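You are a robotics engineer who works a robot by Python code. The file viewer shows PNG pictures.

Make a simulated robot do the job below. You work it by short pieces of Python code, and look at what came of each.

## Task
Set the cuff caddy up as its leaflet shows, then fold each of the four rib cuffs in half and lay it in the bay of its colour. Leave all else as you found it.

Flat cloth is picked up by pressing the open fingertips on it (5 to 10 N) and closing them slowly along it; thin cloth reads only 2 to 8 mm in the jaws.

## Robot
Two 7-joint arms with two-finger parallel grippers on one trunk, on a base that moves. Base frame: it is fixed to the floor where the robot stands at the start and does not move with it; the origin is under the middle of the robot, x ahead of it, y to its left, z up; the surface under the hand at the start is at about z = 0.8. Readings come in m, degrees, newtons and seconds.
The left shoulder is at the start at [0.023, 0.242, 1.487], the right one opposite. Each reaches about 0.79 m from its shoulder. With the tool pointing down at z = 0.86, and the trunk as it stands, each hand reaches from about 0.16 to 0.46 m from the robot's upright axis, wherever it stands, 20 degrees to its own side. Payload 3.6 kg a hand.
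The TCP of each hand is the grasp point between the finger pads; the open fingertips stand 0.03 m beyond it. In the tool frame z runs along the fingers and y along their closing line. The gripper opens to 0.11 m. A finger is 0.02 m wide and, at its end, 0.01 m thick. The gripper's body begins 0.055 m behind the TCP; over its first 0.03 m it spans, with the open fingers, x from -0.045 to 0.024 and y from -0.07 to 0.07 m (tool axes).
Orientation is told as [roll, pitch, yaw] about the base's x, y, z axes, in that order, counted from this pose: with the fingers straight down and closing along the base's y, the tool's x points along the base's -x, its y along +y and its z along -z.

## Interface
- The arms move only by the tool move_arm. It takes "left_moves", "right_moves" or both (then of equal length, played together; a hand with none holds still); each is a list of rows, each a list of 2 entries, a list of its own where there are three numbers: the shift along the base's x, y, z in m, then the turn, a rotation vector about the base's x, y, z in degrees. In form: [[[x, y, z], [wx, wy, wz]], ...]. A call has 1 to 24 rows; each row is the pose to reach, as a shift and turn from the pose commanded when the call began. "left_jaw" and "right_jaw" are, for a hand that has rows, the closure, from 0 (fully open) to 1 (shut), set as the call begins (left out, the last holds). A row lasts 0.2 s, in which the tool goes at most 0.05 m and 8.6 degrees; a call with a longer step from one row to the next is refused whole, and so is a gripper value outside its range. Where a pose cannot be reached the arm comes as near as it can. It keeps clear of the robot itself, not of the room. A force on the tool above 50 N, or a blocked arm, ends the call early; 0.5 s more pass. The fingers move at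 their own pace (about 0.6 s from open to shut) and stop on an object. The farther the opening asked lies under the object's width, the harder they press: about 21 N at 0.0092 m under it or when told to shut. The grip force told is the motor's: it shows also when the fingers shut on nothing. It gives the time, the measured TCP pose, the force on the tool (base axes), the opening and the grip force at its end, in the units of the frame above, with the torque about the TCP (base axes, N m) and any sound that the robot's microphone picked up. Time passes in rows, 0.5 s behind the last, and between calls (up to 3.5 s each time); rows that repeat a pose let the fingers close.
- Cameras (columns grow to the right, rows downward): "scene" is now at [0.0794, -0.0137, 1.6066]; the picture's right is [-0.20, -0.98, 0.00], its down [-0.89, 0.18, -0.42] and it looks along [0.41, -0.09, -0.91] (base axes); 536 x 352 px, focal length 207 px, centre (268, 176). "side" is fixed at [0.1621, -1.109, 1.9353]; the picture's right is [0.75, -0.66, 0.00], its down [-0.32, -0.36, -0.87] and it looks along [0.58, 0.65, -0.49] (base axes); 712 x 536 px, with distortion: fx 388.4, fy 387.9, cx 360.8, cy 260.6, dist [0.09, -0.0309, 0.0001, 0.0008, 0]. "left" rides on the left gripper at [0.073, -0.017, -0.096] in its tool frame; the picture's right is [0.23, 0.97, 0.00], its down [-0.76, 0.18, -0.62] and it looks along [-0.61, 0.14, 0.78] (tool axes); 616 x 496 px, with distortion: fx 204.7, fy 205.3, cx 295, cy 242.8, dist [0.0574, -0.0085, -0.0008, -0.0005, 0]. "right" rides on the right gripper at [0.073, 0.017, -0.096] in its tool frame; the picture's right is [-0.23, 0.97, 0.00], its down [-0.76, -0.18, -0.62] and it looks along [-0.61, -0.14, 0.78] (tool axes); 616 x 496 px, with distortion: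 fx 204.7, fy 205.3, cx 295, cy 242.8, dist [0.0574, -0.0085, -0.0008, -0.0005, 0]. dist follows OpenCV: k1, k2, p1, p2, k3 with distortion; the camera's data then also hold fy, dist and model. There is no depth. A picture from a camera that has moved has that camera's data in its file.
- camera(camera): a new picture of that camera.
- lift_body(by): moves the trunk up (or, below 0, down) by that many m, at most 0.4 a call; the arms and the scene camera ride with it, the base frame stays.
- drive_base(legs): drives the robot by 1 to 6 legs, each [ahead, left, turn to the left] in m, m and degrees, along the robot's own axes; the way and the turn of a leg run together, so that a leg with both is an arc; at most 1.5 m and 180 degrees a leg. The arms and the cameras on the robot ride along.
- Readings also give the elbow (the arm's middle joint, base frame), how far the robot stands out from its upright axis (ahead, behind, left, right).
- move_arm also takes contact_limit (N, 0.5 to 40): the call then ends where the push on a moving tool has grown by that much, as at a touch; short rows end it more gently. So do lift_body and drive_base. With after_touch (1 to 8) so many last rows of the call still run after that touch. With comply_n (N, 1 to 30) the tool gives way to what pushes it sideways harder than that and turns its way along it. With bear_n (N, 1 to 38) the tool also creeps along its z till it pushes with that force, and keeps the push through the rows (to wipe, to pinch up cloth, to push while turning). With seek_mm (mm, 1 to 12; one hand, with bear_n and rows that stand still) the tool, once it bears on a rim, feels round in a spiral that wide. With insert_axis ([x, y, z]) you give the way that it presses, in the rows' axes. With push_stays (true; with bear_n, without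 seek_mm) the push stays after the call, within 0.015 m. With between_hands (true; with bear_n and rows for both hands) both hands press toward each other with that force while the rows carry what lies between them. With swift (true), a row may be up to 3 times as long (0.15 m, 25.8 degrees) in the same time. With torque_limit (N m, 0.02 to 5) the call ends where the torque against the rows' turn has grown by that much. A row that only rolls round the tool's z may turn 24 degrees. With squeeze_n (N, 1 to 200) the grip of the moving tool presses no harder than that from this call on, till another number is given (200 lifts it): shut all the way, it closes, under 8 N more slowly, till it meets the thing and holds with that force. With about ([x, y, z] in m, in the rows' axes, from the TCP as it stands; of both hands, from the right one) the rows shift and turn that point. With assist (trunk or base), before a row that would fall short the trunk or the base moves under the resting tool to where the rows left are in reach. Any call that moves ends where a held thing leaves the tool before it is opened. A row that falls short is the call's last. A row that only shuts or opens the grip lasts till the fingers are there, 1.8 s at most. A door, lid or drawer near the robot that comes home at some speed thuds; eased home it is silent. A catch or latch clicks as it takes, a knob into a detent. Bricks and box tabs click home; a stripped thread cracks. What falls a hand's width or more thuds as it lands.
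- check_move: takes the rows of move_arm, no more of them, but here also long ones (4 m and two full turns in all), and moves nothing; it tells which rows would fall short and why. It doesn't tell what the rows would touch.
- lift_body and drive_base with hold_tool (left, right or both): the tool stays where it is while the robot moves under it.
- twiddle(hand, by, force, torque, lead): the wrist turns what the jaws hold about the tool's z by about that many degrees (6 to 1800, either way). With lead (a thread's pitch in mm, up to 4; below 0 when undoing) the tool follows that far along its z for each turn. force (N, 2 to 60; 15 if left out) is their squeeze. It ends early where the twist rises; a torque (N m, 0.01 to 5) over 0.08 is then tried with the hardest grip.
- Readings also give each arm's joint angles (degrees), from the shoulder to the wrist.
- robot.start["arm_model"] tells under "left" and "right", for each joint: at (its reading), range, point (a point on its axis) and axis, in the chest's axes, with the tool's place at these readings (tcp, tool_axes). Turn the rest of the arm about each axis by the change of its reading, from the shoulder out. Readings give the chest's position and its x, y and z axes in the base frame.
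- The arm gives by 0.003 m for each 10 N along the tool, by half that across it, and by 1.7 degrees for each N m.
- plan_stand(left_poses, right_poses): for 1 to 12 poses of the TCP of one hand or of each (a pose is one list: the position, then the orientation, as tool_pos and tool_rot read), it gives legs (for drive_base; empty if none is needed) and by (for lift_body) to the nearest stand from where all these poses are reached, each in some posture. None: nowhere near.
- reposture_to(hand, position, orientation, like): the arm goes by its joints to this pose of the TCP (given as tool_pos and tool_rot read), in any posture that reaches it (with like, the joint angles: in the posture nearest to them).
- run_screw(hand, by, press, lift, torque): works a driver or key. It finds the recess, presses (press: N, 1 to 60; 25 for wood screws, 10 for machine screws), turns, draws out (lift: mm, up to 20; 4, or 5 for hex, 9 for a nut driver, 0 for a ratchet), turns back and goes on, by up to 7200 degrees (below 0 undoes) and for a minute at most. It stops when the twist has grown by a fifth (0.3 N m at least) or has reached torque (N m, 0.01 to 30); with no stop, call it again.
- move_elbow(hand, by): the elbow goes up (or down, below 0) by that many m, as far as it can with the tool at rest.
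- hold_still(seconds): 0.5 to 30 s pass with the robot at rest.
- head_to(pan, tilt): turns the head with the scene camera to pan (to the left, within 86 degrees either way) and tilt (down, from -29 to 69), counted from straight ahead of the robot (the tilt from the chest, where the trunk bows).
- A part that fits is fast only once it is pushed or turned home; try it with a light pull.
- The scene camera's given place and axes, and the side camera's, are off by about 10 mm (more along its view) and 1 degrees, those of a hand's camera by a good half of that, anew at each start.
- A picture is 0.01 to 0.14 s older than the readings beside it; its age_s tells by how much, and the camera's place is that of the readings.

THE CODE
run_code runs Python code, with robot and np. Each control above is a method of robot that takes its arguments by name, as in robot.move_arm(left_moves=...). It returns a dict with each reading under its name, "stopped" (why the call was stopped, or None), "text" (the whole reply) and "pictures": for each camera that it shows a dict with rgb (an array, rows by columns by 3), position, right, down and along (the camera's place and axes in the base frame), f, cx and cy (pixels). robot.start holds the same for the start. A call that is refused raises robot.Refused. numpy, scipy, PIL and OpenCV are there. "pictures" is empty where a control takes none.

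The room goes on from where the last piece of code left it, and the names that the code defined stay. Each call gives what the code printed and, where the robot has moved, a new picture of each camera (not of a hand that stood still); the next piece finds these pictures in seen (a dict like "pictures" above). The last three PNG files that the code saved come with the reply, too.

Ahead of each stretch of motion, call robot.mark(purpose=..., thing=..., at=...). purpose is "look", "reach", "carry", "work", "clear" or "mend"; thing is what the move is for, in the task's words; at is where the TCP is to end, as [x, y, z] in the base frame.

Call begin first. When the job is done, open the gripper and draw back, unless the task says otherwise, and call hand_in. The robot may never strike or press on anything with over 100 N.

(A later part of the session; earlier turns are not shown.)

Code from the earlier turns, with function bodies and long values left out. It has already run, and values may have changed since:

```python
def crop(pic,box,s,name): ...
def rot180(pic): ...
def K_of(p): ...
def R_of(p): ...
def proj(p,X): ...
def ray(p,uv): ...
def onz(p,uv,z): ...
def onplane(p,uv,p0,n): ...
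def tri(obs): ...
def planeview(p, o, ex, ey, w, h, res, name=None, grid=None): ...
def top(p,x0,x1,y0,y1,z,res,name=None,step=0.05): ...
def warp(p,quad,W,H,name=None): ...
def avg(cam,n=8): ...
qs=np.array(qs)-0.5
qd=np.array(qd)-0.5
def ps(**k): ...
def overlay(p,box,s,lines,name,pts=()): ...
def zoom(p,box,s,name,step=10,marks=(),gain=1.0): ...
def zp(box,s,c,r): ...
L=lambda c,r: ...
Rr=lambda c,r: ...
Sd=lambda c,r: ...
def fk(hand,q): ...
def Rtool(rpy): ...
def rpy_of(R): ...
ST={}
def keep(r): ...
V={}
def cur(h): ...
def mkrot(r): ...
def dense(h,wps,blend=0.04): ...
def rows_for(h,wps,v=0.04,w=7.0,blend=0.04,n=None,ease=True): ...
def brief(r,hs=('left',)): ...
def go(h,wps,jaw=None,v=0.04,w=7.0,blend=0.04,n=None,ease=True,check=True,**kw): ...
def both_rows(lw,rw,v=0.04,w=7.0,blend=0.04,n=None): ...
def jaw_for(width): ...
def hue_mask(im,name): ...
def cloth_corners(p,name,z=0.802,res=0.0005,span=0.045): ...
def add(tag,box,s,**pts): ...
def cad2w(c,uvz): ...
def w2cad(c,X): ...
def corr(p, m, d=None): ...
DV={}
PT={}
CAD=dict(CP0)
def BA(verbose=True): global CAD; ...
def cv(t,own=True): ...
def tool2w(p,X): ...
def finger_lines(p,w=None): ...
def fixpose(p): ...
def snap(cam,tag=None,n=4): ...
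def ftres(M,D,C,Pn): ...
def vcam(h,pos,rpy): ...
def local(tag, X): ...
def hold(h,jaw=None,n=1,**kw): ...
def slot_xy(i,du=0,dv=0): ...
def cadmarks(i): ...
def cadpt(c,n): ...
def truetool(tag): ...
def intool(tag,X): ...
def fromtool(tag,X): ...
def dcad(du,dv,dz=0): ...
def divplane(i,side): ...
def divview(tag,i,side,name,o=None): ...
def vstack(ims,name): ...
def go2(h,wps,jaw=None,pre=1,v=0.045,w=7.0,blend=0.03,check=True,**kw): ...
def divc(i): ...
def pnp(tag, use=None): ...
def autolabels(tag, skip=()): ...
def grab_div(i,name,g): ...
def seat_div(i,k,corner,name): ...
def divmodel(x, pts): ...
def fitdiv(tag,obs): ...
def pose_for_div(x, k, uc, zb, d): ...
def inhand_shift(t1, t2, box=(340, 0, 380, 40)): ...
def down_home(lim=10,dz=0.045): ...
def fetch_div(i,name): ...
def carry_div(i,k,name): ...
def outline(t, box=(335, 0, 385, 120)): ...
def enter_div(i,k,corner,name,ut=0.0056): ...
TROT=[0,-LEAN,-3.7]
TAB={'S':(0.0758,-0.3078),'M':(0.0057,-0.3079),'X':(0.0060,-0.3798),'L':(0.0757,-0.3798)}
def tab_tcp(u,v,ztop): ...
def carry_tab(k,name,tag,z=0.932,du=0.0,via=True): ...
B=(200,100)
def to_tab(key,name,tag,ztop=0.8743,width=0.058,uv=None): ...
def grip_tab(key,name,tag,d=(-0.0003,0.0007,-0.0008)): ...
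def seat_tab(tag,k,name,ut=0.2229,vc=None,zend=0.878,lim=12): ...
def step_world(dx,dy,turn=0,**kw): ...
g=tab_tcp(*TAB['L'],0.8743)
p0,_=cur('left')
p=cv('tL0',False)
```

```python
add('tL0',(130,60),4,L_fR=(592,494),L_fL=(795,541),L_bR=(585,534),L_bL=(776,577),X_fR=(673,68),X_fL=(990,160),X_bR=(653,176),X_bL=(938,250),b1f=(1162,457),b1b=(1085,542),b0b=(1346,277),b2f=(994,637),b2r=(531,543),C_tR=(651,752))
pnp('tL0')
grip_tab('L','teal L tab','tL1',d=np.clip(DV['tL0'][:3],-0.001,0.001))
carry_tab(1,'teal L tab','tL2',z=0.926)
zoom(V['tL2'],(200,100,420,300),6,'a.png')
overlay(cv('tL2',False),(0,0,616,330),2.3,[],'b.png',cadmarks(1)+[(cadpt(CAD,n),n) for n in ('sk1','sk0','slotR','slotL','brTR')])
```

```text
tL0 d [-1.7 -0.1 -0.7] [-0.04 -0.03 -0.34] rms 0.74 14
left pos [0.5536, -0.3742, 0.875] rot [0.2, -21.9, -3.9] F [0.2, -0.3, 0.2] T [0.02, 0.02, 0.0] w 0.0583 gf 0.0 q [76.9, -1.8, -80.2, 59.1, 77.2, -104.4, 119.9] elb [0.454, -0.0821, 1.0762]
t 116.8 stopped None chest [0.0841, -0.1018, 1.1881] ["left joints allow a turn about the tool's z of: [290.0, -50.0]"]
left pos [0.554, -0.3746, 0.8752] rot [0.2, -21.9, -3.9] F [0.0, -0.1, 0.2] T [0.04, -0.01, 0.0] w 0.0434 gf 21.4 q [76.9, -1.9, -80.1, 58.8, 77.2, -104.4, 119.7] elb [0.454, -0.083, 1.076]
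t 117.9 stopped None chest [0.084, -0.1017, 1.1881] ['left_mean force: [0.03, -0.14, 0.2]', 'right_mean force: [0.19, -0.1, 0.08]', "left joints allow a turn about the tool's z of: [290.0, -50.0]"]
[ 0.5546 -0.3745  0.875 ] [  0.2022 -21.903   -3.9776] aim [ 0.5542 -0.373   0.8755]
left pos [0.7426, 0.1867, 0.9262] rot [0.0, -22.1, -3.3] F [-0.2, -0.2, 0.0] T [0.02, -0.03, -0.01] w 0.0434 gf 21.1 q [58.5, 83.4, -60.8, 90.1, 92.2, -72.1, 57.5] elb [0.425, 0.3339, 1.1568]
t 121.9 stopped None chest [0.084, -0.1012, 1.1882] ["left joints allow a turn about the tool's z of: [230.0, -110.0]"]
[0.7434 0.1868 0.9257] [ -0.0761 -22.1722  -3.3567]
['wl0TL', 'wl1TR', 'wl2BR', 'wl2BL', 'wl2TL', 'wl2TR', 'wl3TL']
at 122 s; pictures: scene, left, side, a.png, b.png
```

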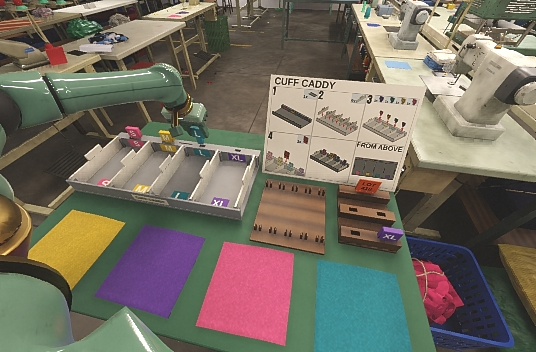

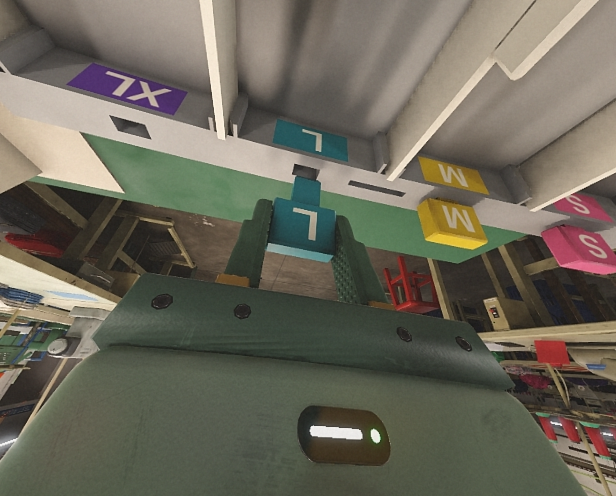

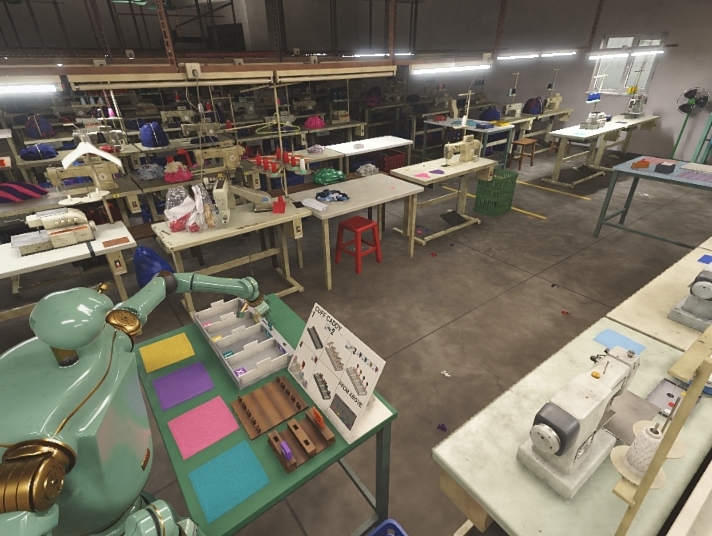

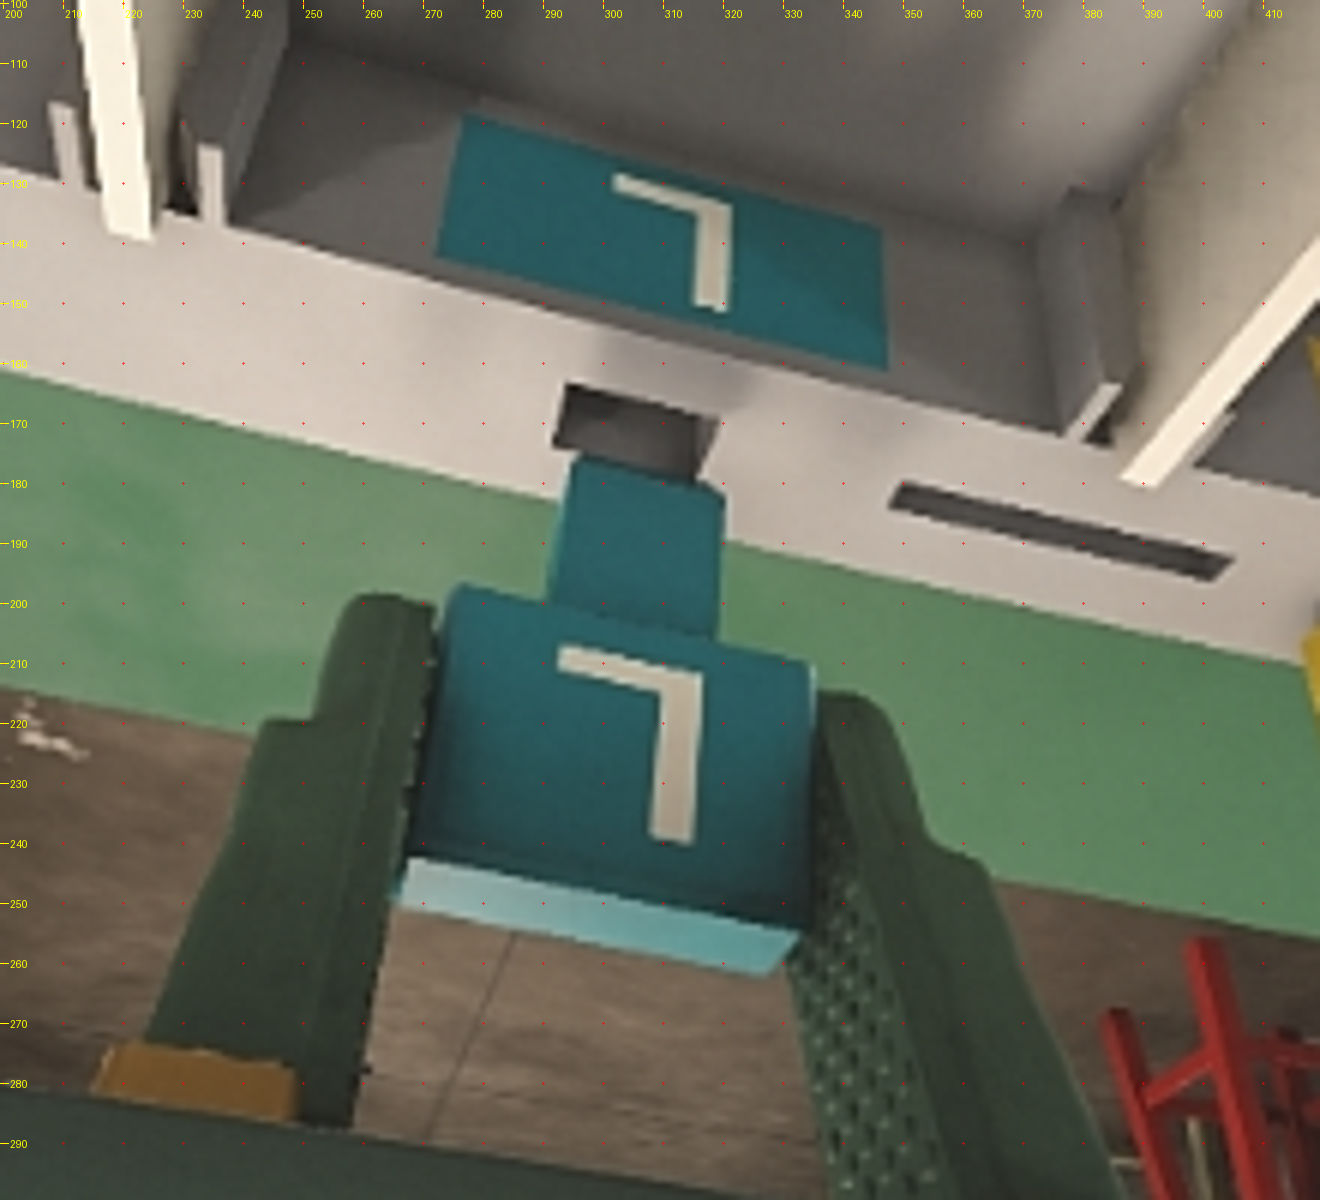

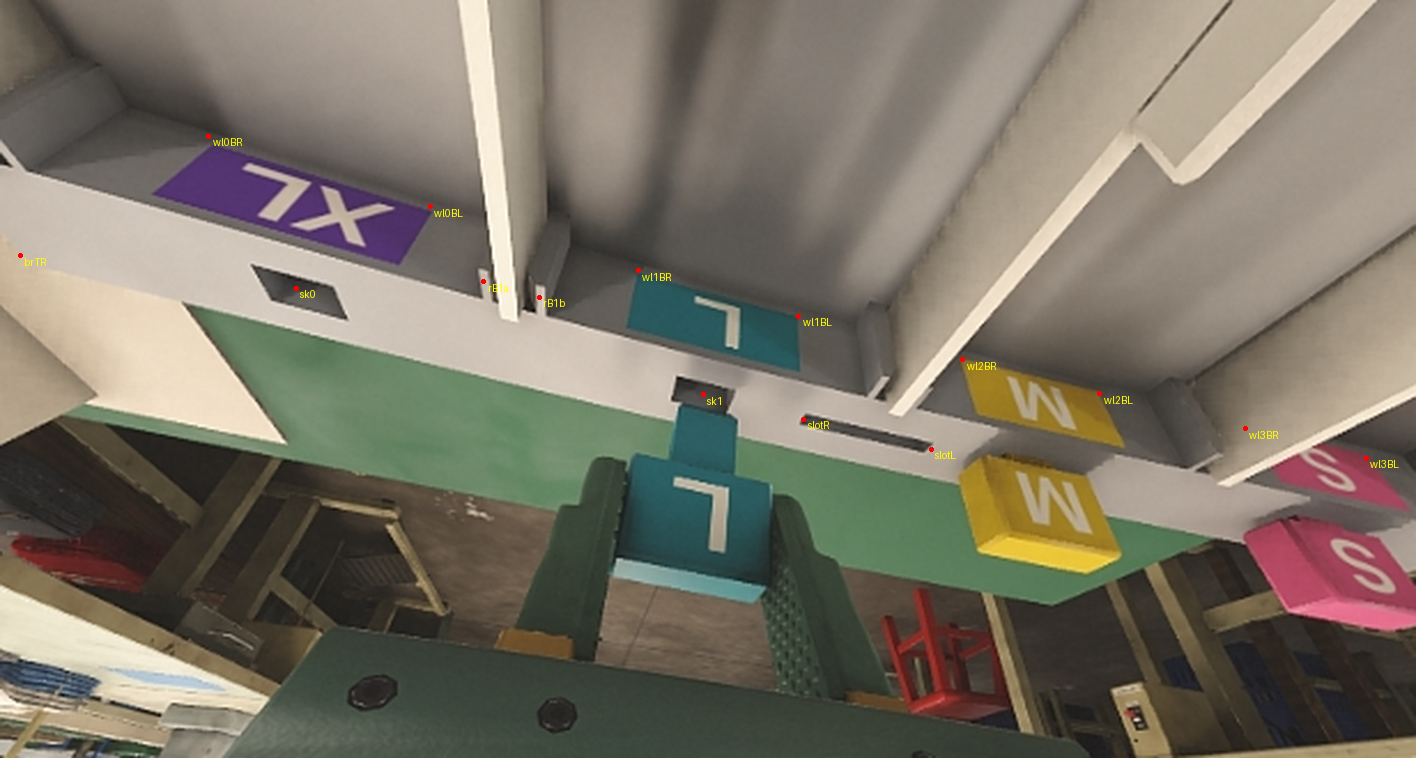

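```python
add('tL2',B,6,sk1=(635,433),slotR=(896,493),slotL=(1224,570),rB1a=(67,143),rB1b=(212,185),wl1BR=(463,112),wl1BL=(882,228),wl1TR=(435,255),wl1TL=(889,371))
add('tL2',(0,0),2.3,sk0=(298,291))
seat_tab('tL2',1,'teal L tab',ut=0.2229,vc=1.5*CAD['p']-0.0005)
```

```text
tL2 d [-0.9 -0.4  0.6] [ 0.19  0.02 -0.21] rms 0.27 16
tool [0.2217 0.1909 0.9263] tip [0.2286 0.1915 0.8643] du,dv 0.0010396130082286348 -0.001917838225814877
left pos [0.7445, 0.1852, 0.8904] rot [0.0, -22.2, -3.2] F [-0.3, 0.8, 2.3] T [0.02, -0.03, -0.02] w 0.0434 gf 20.9 q [55.3, 80.8, -62.1, 87.2, 88.4, -66.6, 56.5] elb [0.431, 0.328, 1.1441]
t 124.4 stopped stopped in row 6 (left hand): the force on the tool changed by as much as was asked; the commanded pose now lies on the row's line, as far along as the tool got chest [0.0836, -0.1014, 1.188] ["left joints allow a turn about the tool's z of: [220.0, -110.0]", "stopped in row 6 (left hand): the force on the tool changed by as much as was asked; the commanded pose now lies on the row's line, as far along as the tool got"]
[0.7451 0.1852 0.8901] [ -0.0584 -22.2081  -3.2686]
at 124 s; pictures: scene, left, side, a.png
```

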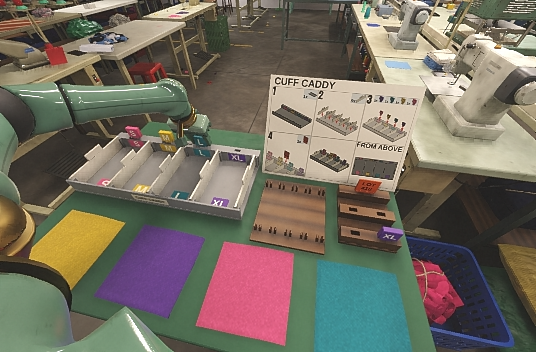

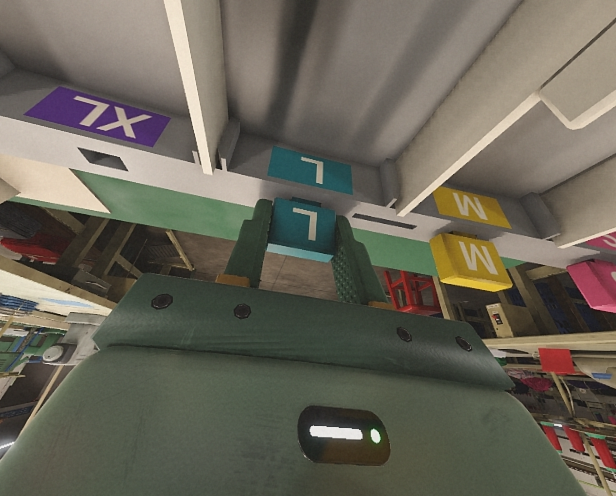

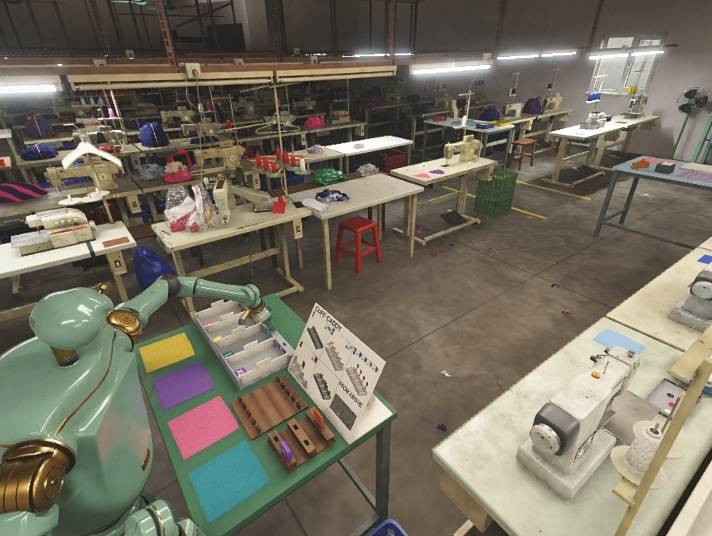

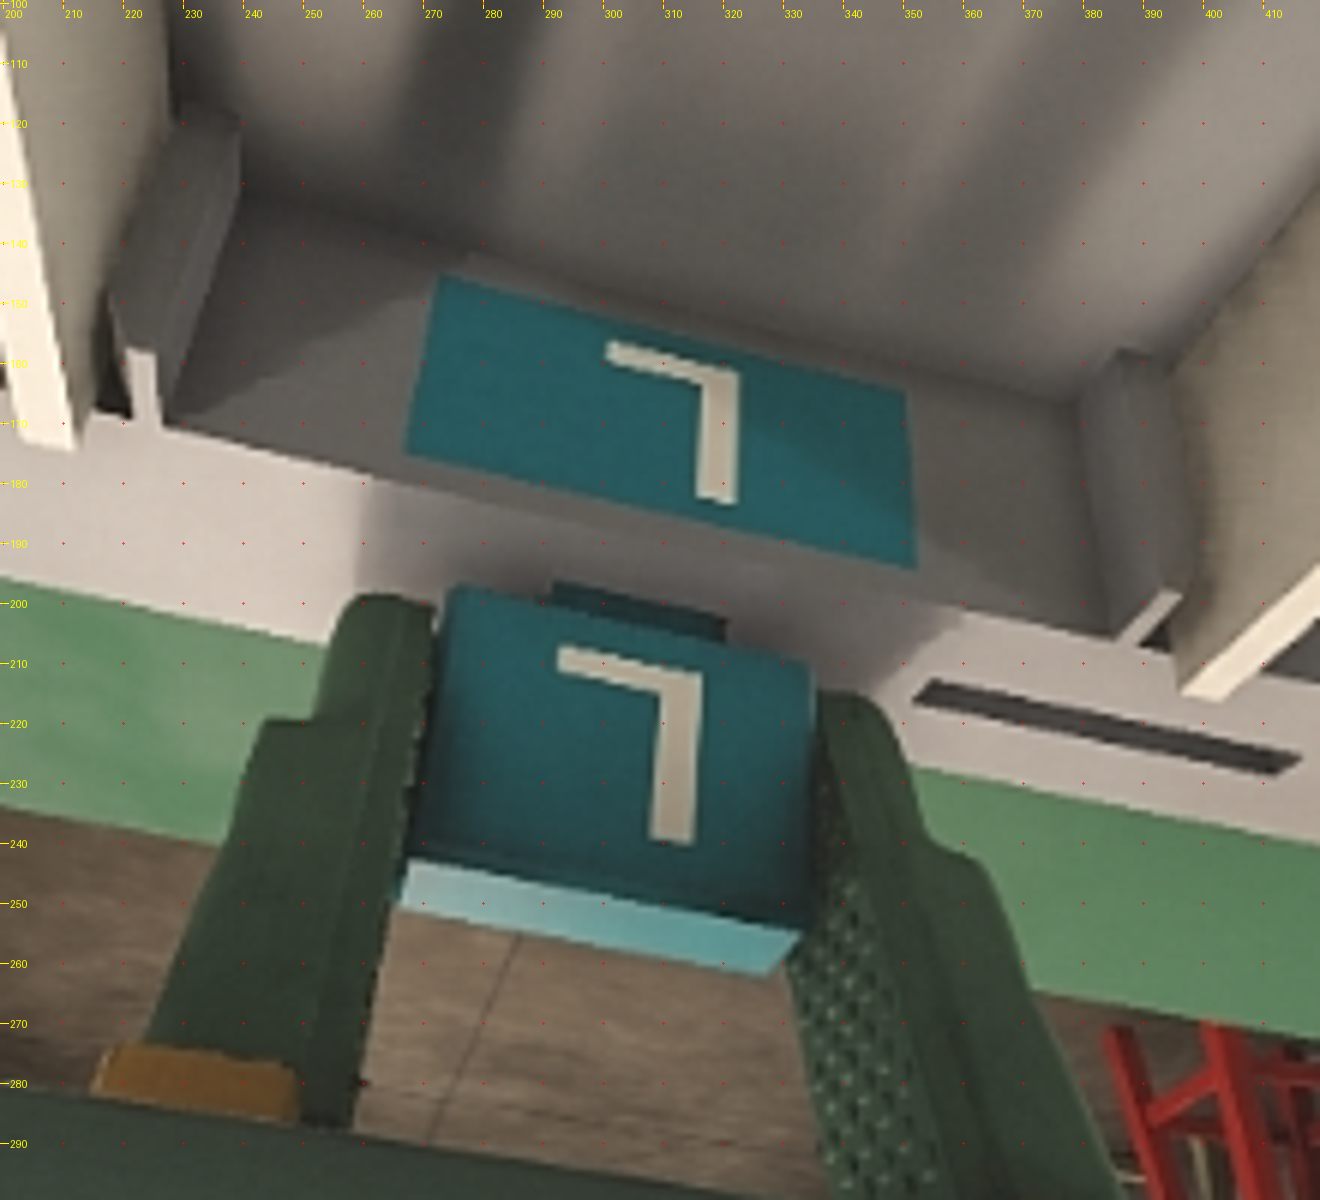

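```python
for a,b in zip(qs,qd): print(tri([(cv('scene0'),a),(cv('d2'),b)]))
def fetch_tab(key,name,tag,d):
    g=tab_tcp(*TAB[key],0.8743)-np.array(d); p0,_=cur('left')
    robot.mark(purpose='reach',thing=name,at=g.tolist())
    go2('left',[([p0[0]-0.008,p0[1],0.955],None),([0.63,-0.03,0.96],None),(g+[-0.012,0,0.07],TROT),(g+[-0.004,0,0.022],None)],jaw=jaw_for(0.058),blend=0.022,v=0.047)
    snap('left',tag+'0'); print(V[tag+'0']['tp'],g)
    assert abs(V[tag+'0']['tp'][1]-g[1])<0.003
    grip_tab(key,name,tag+'1',d=d)
fetch_tab('X','purple XL tab','tX',(-0.001,0.0,-0.0007))
carry_tab(0,'purple XL tab','tX2',z=0.926)
zoom(V['tX2'],(200,100,420,300),6,'a.png')
overlay(cv('tX2',False),(0,0,616,330),2.3,[],'b.png',cadmarks(1)+[(cadpt(CAD,n),n) for n in ('sk0','slotR','slotL','brTR')])
zoom(V['tX0'],(230,200,400,310),8,'c.png')
```

```text
(array([ 0.8461, -0.0397,  1.0668]), [array([0. , 0.1]), array([ 0. , -0.1])])
(array([ 0.8227, -0.4571,  1.062 ]), [array([-0.1, -0.2]), array([-0.1,  0.2])])
(array([ 0.6676, -0.4499,  0.806 ]), [array([-0.2, -0.4]), array([-0.3,  0.7])])
(array([ 0.6973, -0.0313,  0.8056]), [array([-0.1, -0.2]), array([-0.1,  0.2])])
left pos [0.4782, -0.3704, 0.8976] rot [0.2, -21.8, -3.9] F [-0.1, -0.2, -0.4] T [0.03, -0.05, 0.0] w 0.0583 gf 0.1 q [76.9, -1.3, -82.1, 75.2, 85.6, -118.6, 139.5] elb [0.456, -0.08, 1.0749]
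t 128.7 stopped None chest [0.0841, -0.1016, 1.1878] ["left joints allow a turn about the tool's z of: [310.0, -30.0]"]
[ 0.4793 -0.3704  0.8972] [ 0.4847 -0.3686  0.8755]
left pos [0.4854, -0.3682, 0.8752] rot [0.1, -21.8, -3.9] F [0.0, -0.5, -0.1] T [0.06, -0.01, 0.01] w 0.0583 gf 0.0 q [74.7, -1.0, -82.7, 73.2, 81.4, -114.5, 136.2] elb [0.4529, -0.0771, 1.0641]
t 129.4 stopped None chest [0.0841, -0.1016, 1.1878] ["left joints allow a turn about the tool's z of: [310.0, -60.0]"]
left pos [0.4847, -0.3676, 0.8758] rot [-0.2, -22.0, -3.8] F [0.1, -0.2, 1.5] T [-0.01, -0.06, -0.02] w 0.0434 gf 20.8 q [74.7, -0.7, -82.7, 73.8, 81.3, -114.6, 136.5] elb [0.4541, -0.0749, 1.0631]
t 130.5 stopped None chest [0.0839, -0.1017, 1.1878] ['left_mean force: [-0.07, -0.25, 1.12]', 'right_mean force: [0.03, -0.3, 0.62]', "left joints allow a turn about the tool's z of: [310.0, -60.0]"]
[ 0.4855 -0.3675  0.8754] [ -0.2156 -22.0101  -3.8446] aim [ 0.4847 -0.3686  0.8755]
left pos [0.7348, 0.0587, 0.9258] rot [0.0, -22.1, -3.6] F [-0.1, -0.3, -0.4] T [0.04, -0.02, 0.0] w 0.0434 gf 20.9 q [61.8, 67.8, -57.7, 94.7, 85.8, -89.1, 78.6] elb [0.469, 0.2782, 1.115]
t 134.1 stopped None chest [0.084, -0.1012, 1.1884] ["left joints allow a turn about the tool's z of: [250.0, -90.0]"]
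[0.7353 0.0589 0.9253] [ -0.0828 -22.1208  -3.5975]
['wl0TR', 'wl2TL']
at 134 s; pictures: scene, left, side, a.png, b.png, c.png
```

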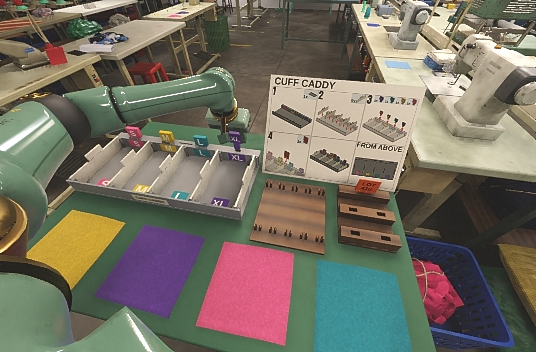

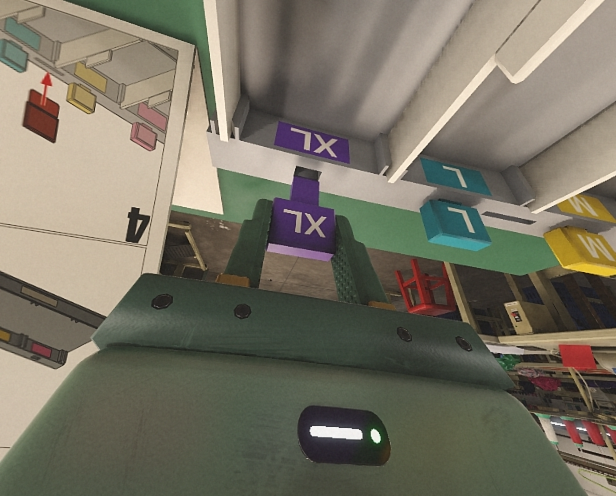

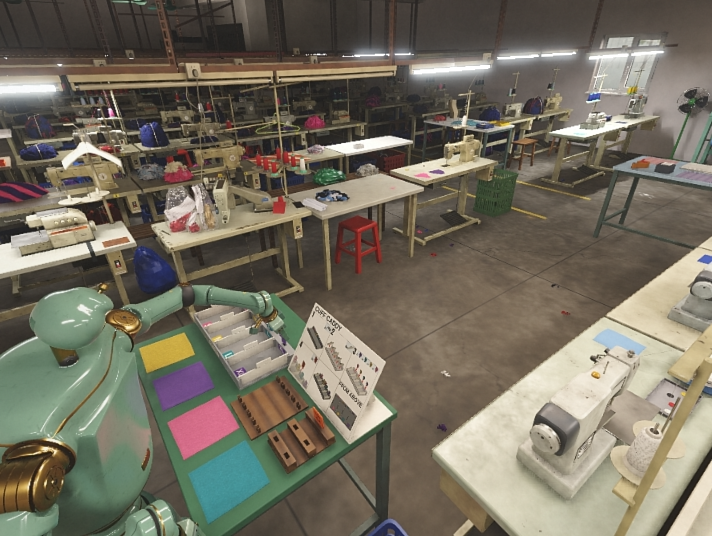

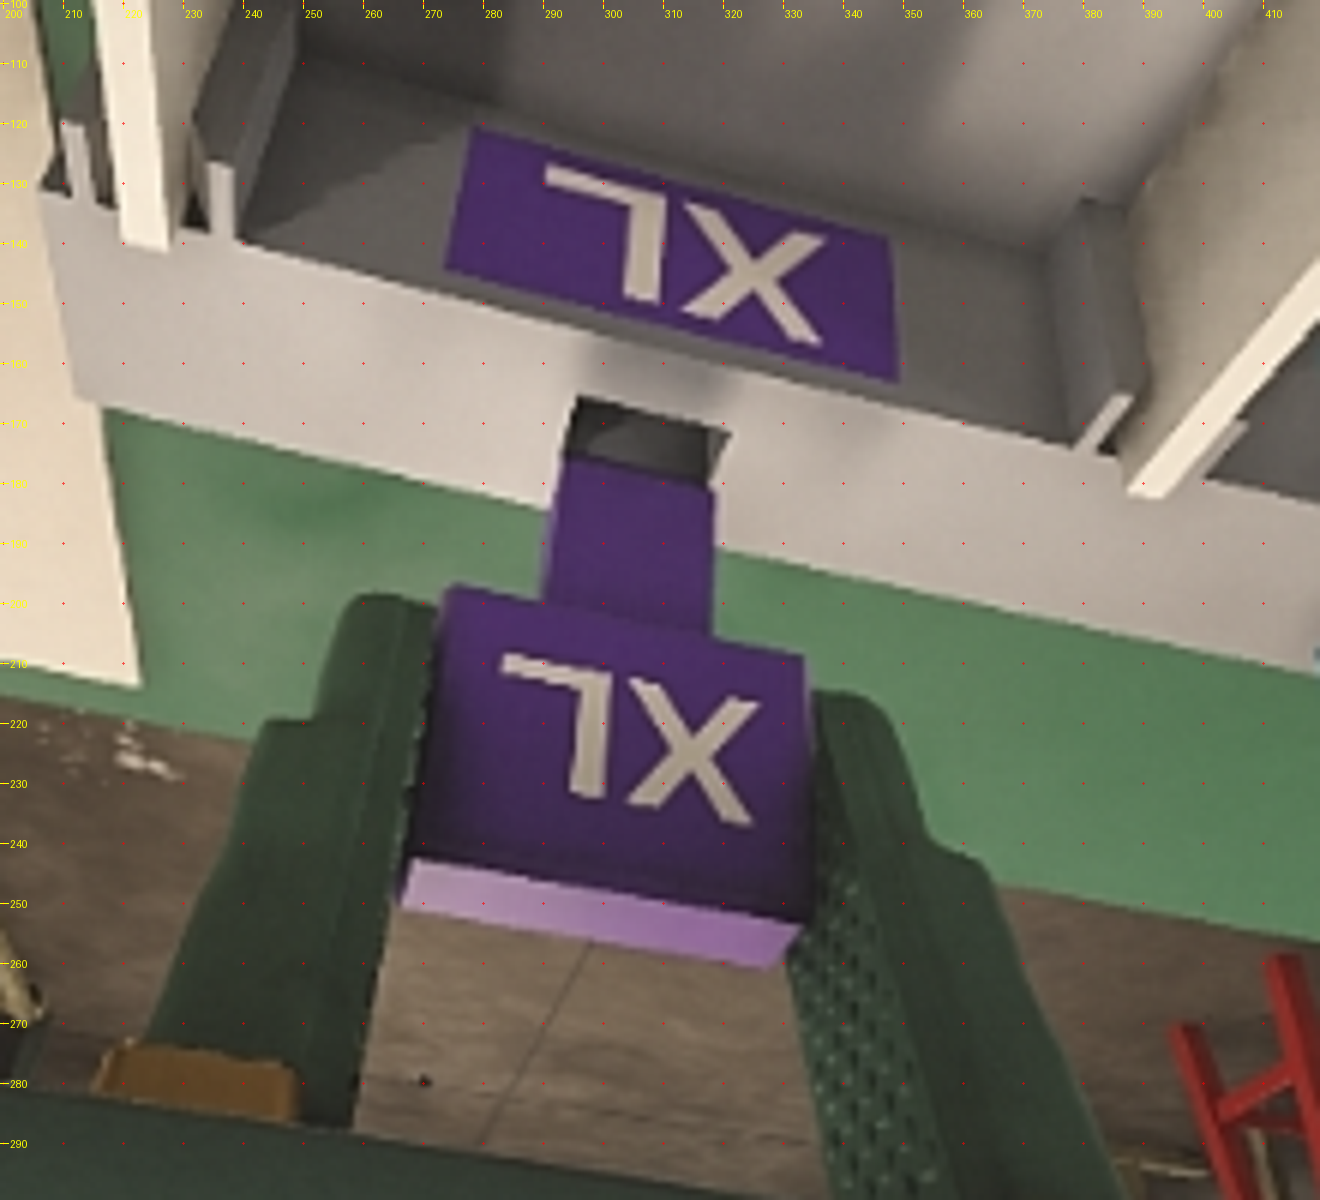

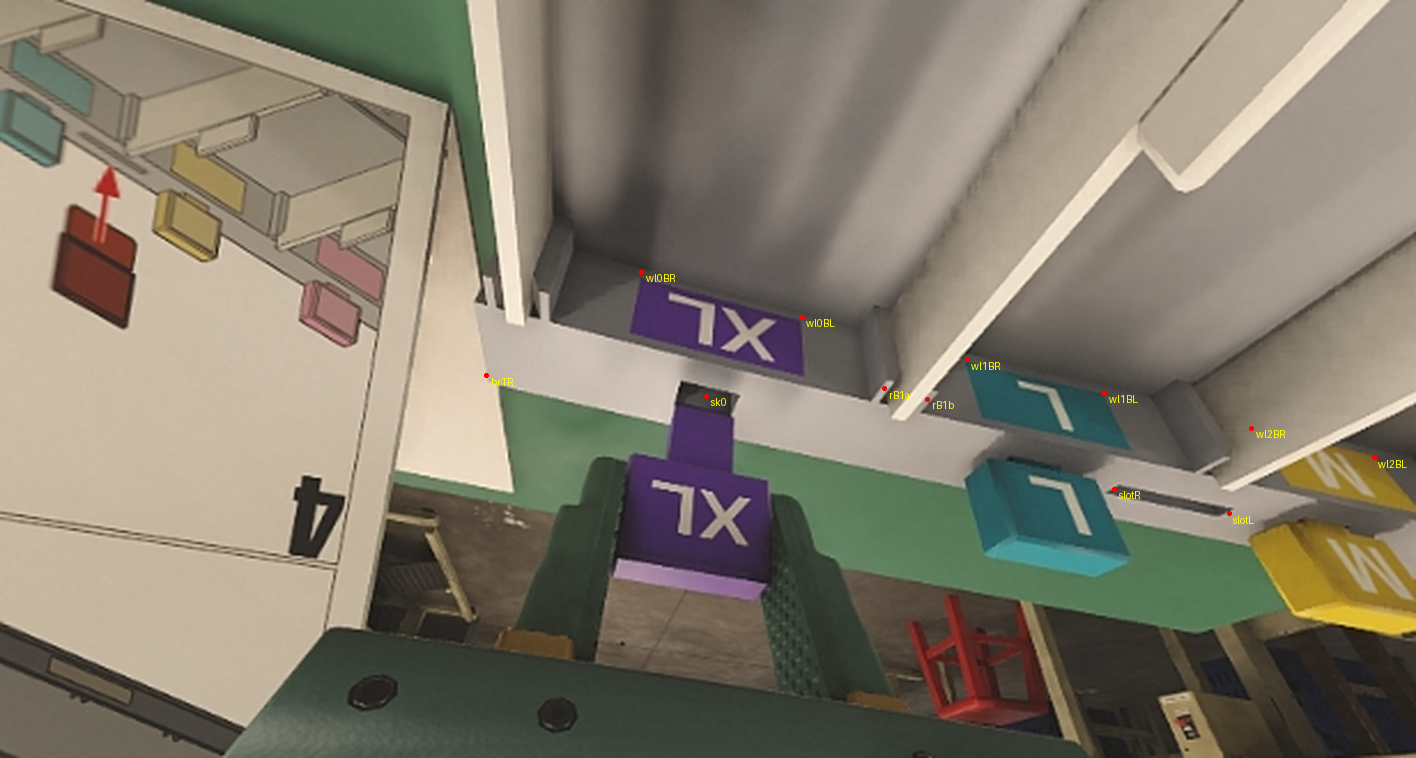

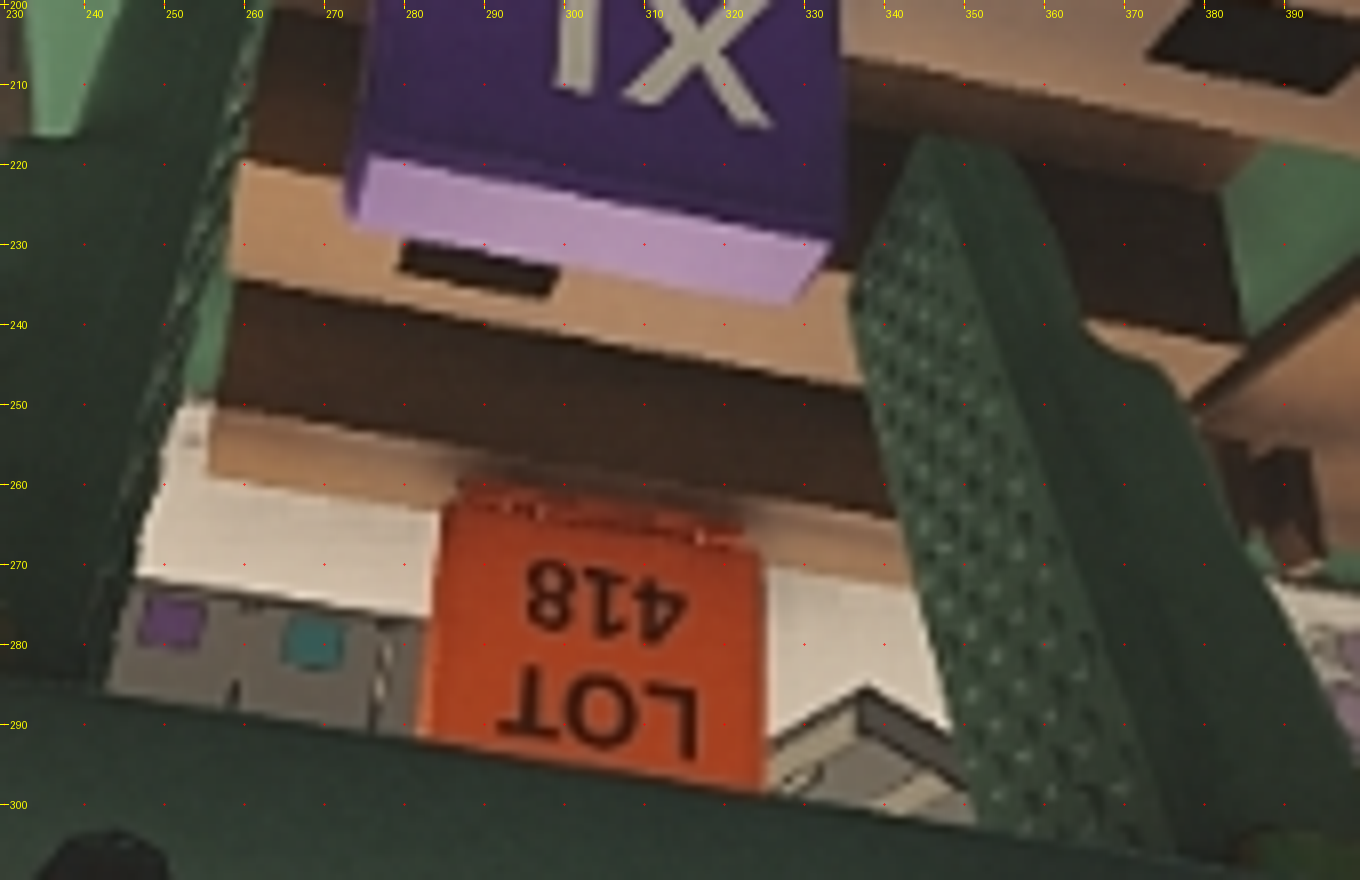

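```python
add('tX2',B,6,sk0=(646,445),rB0a=(79,160),rB0b=(221,201),wl0BR=(472,125),wl0BL=(890,237),wl0TR=(443,268),wl0TL=(901,383),rB1a=(1103,424))
add('tX2',(0,0),2.3,slotR=(1114,491),slotL=(1228,513),wl1BR=(969,362),wl1TL=(1131,450))
seat_tab('tX2',0,'purple XL tab',ut=0.2229,vc=0.5*CAD['p']+0.0005)
zoom(V['tL1'],(260,190,380,310),10,'b.png')
zoom(V['tL0'],(280,200,360,265),15,'c.png')
```

```text
tX2 d [-1.5 -0.6 -0.3] [ 0.22 -0.03 -0.25] rms 0.38 13
tool [0.2213 0.0624 0.925 ] tip [0.2282 0.063  0.863 ] du,dv 0.0014334822925294588 0.0006967543868939084
left pos [0.7363, 0.0601, 0.8918] rot [-0.2, -22.3, -3.4] F [-0.1, -0.3, 2.7] T [0.03, -0.02, -0.01] w 0.0434 gf 20.9 q [58.2, 66.4, -58.3, 92.1, 81.2, -83.4, 76.8] elb [0.4669, 0.274, 1.1019]
t 136.6 stopped stopped in row 6 (left hand): the force on the tool changed by as much as was asked; the commanded pose now lies on the row's line, as far along as the tool got chest [0.0837, -0.1013, 1.1883] ["left joints allow a turn about the tool's z of: [250.0, -90.0]", "stopped in row 6 (left hand): the force on the tool changed by as much as was asked; the commanded pose now lies on the row's line, as far along as the tool got"]
[0.7369 0.0602 0.8912] [ -0.1922 -22.3082  -3.4361]
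at 137 s; pictures: scene, left, side, a.png, b.png, c.png
```

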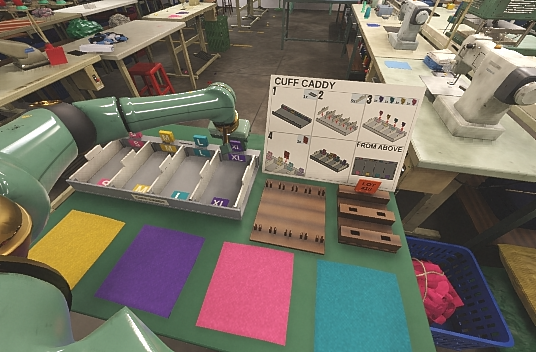

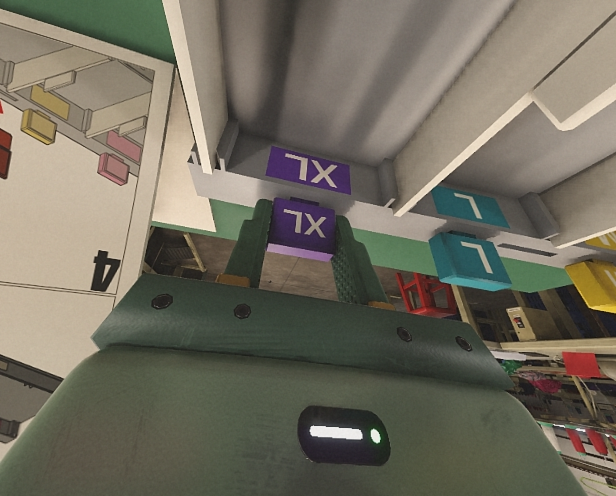

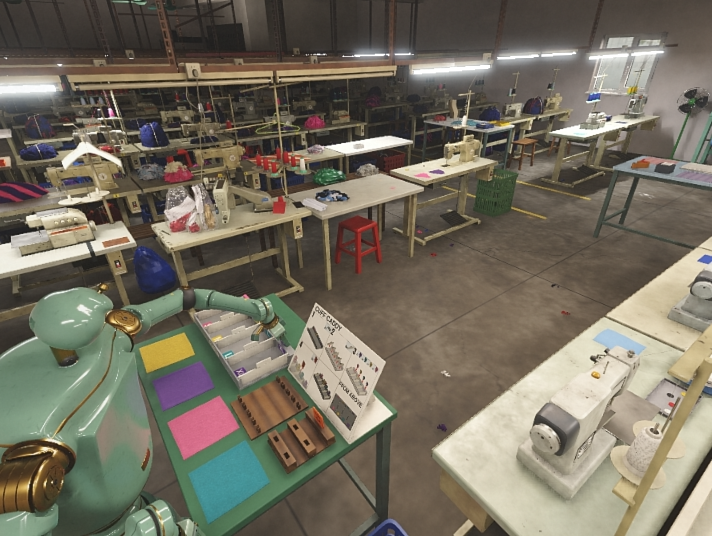

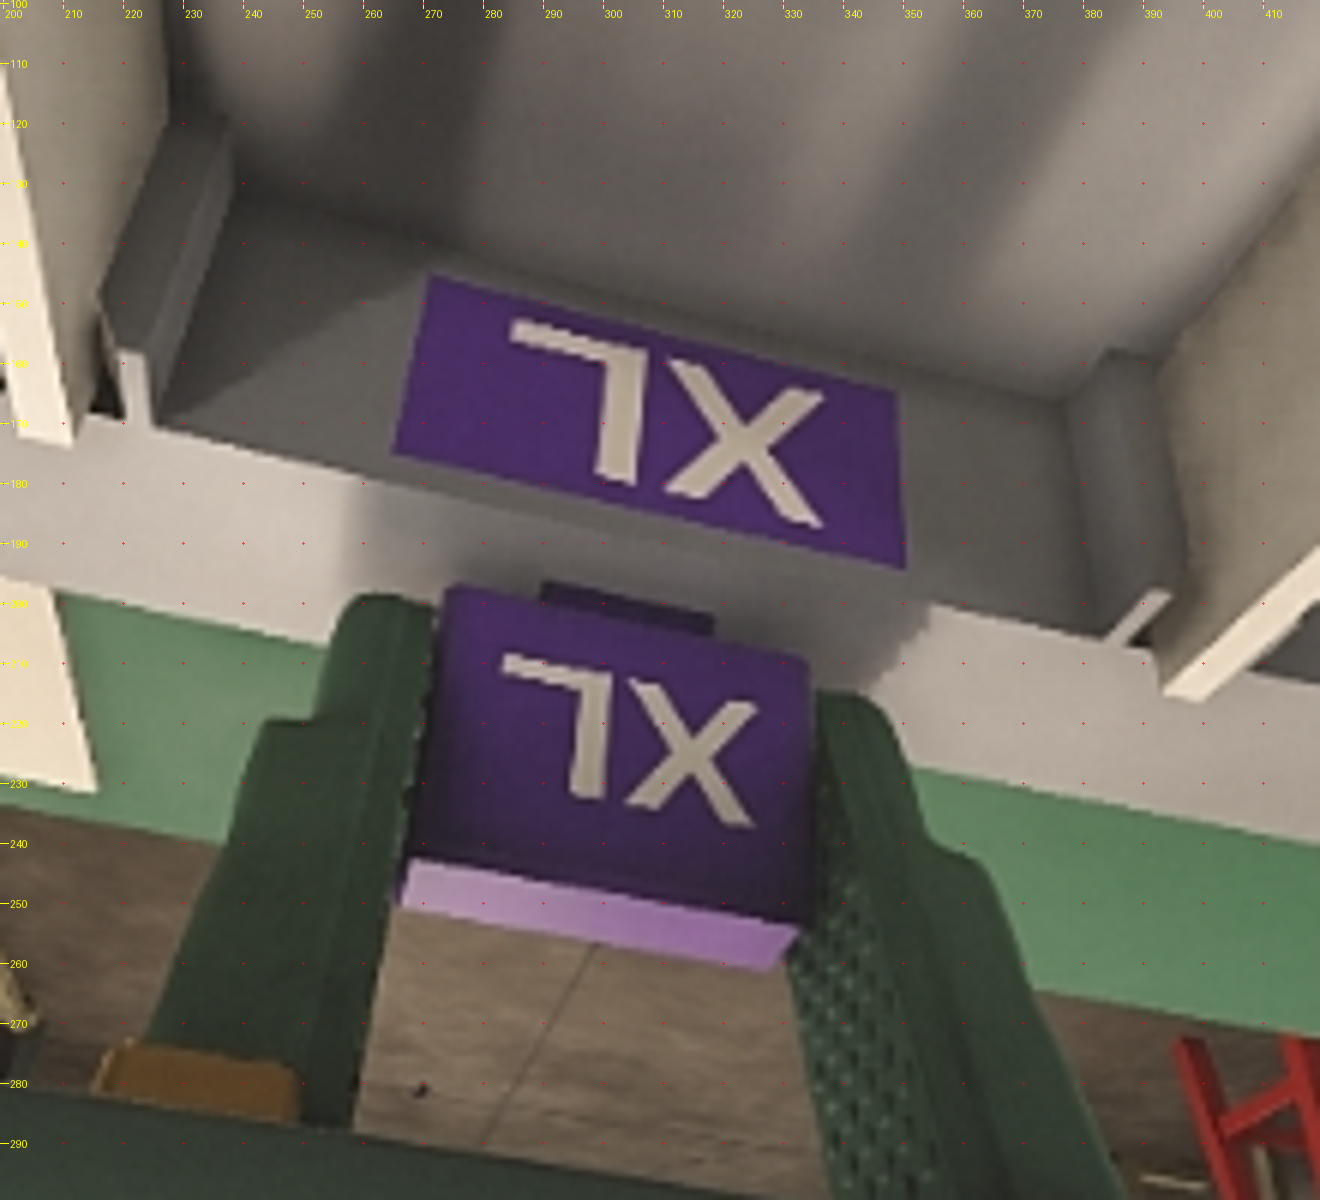

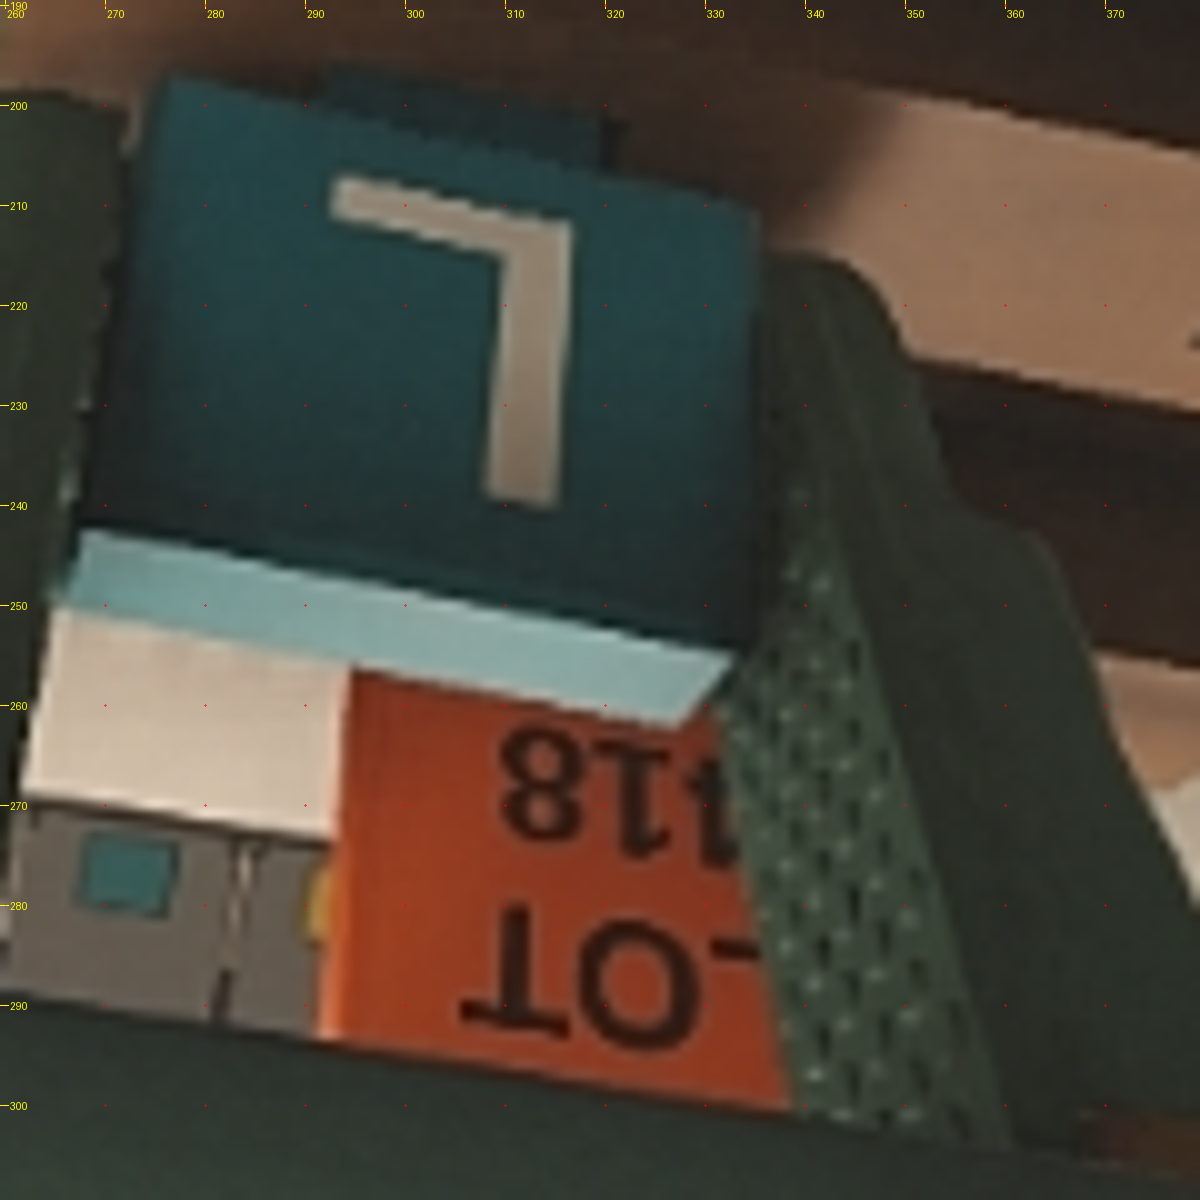

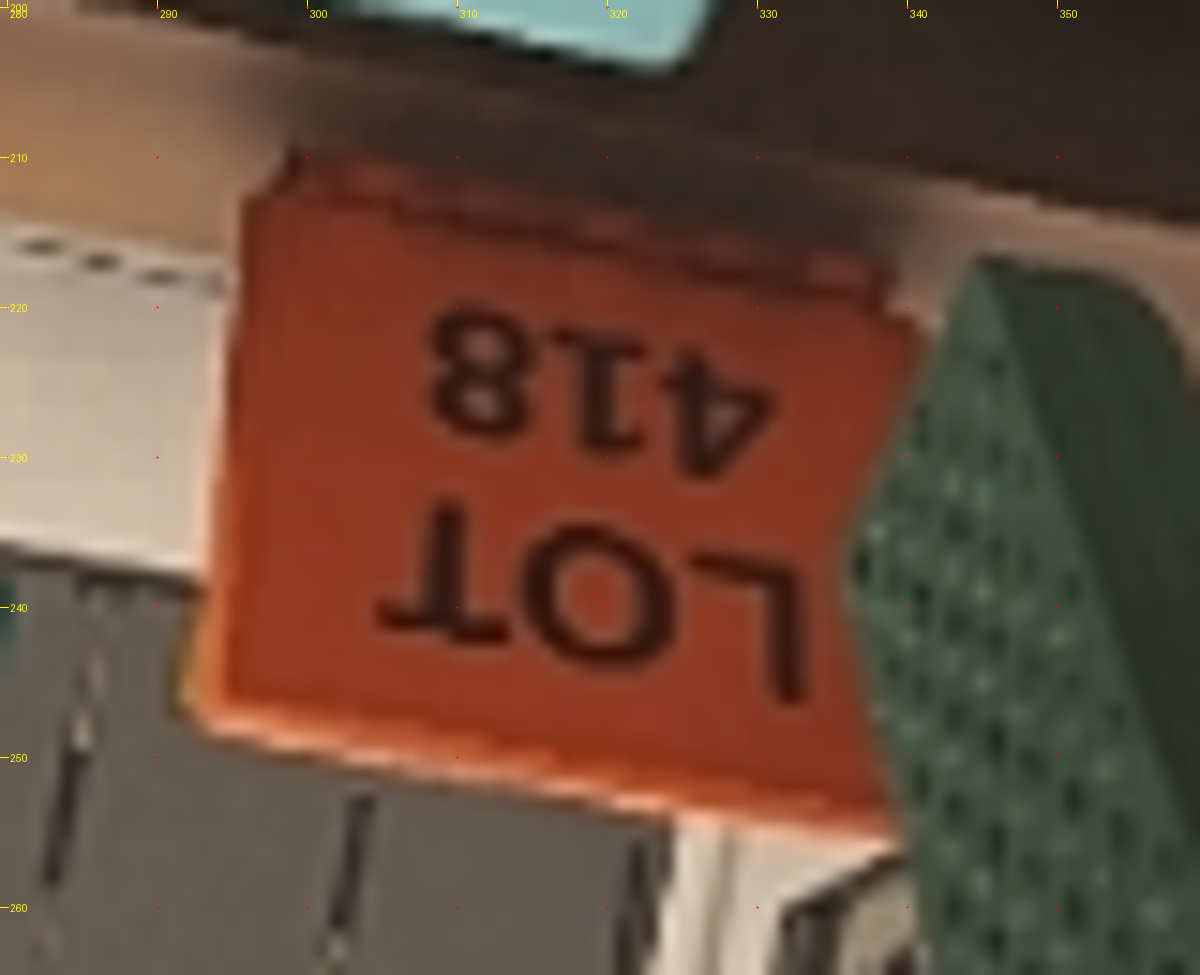

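```python
CROT=[0,-15,-93.73]
def card_tcp(u,v,ztop): return cad2w(CAD,[u,v+0.016*np.tan(np.radians(15)),ztop])
gc=card_tcp(0.1448,-0.3438,0.8895); sc=card_tcp(CAD['us'],2*CAD['p'],0.9065); p0,_=cur('left')
print(gc,sc)
rows=rows_for('left',[([p0[0]-0.008,p0[1],0.955],None),([0.64,-0.05,0.97],[0,-20,-45]),(gc+[0,0.01,0.07],CROT),(gc,None),(gc+[0,0,0.08],None),([0.66,0.03,0.99],None),(sc+[0,0,0.08],None),(sc-[0,0,0.01],None)],n=24,ease=False)
print(robot.check_move(left_moves=rows)['text'])
```

```text
[ 0.6312 -0.3378  0.8895] [0.7547 0.253  0.9065]
every row is in reach
at 137 s; pictures: scene, side
```

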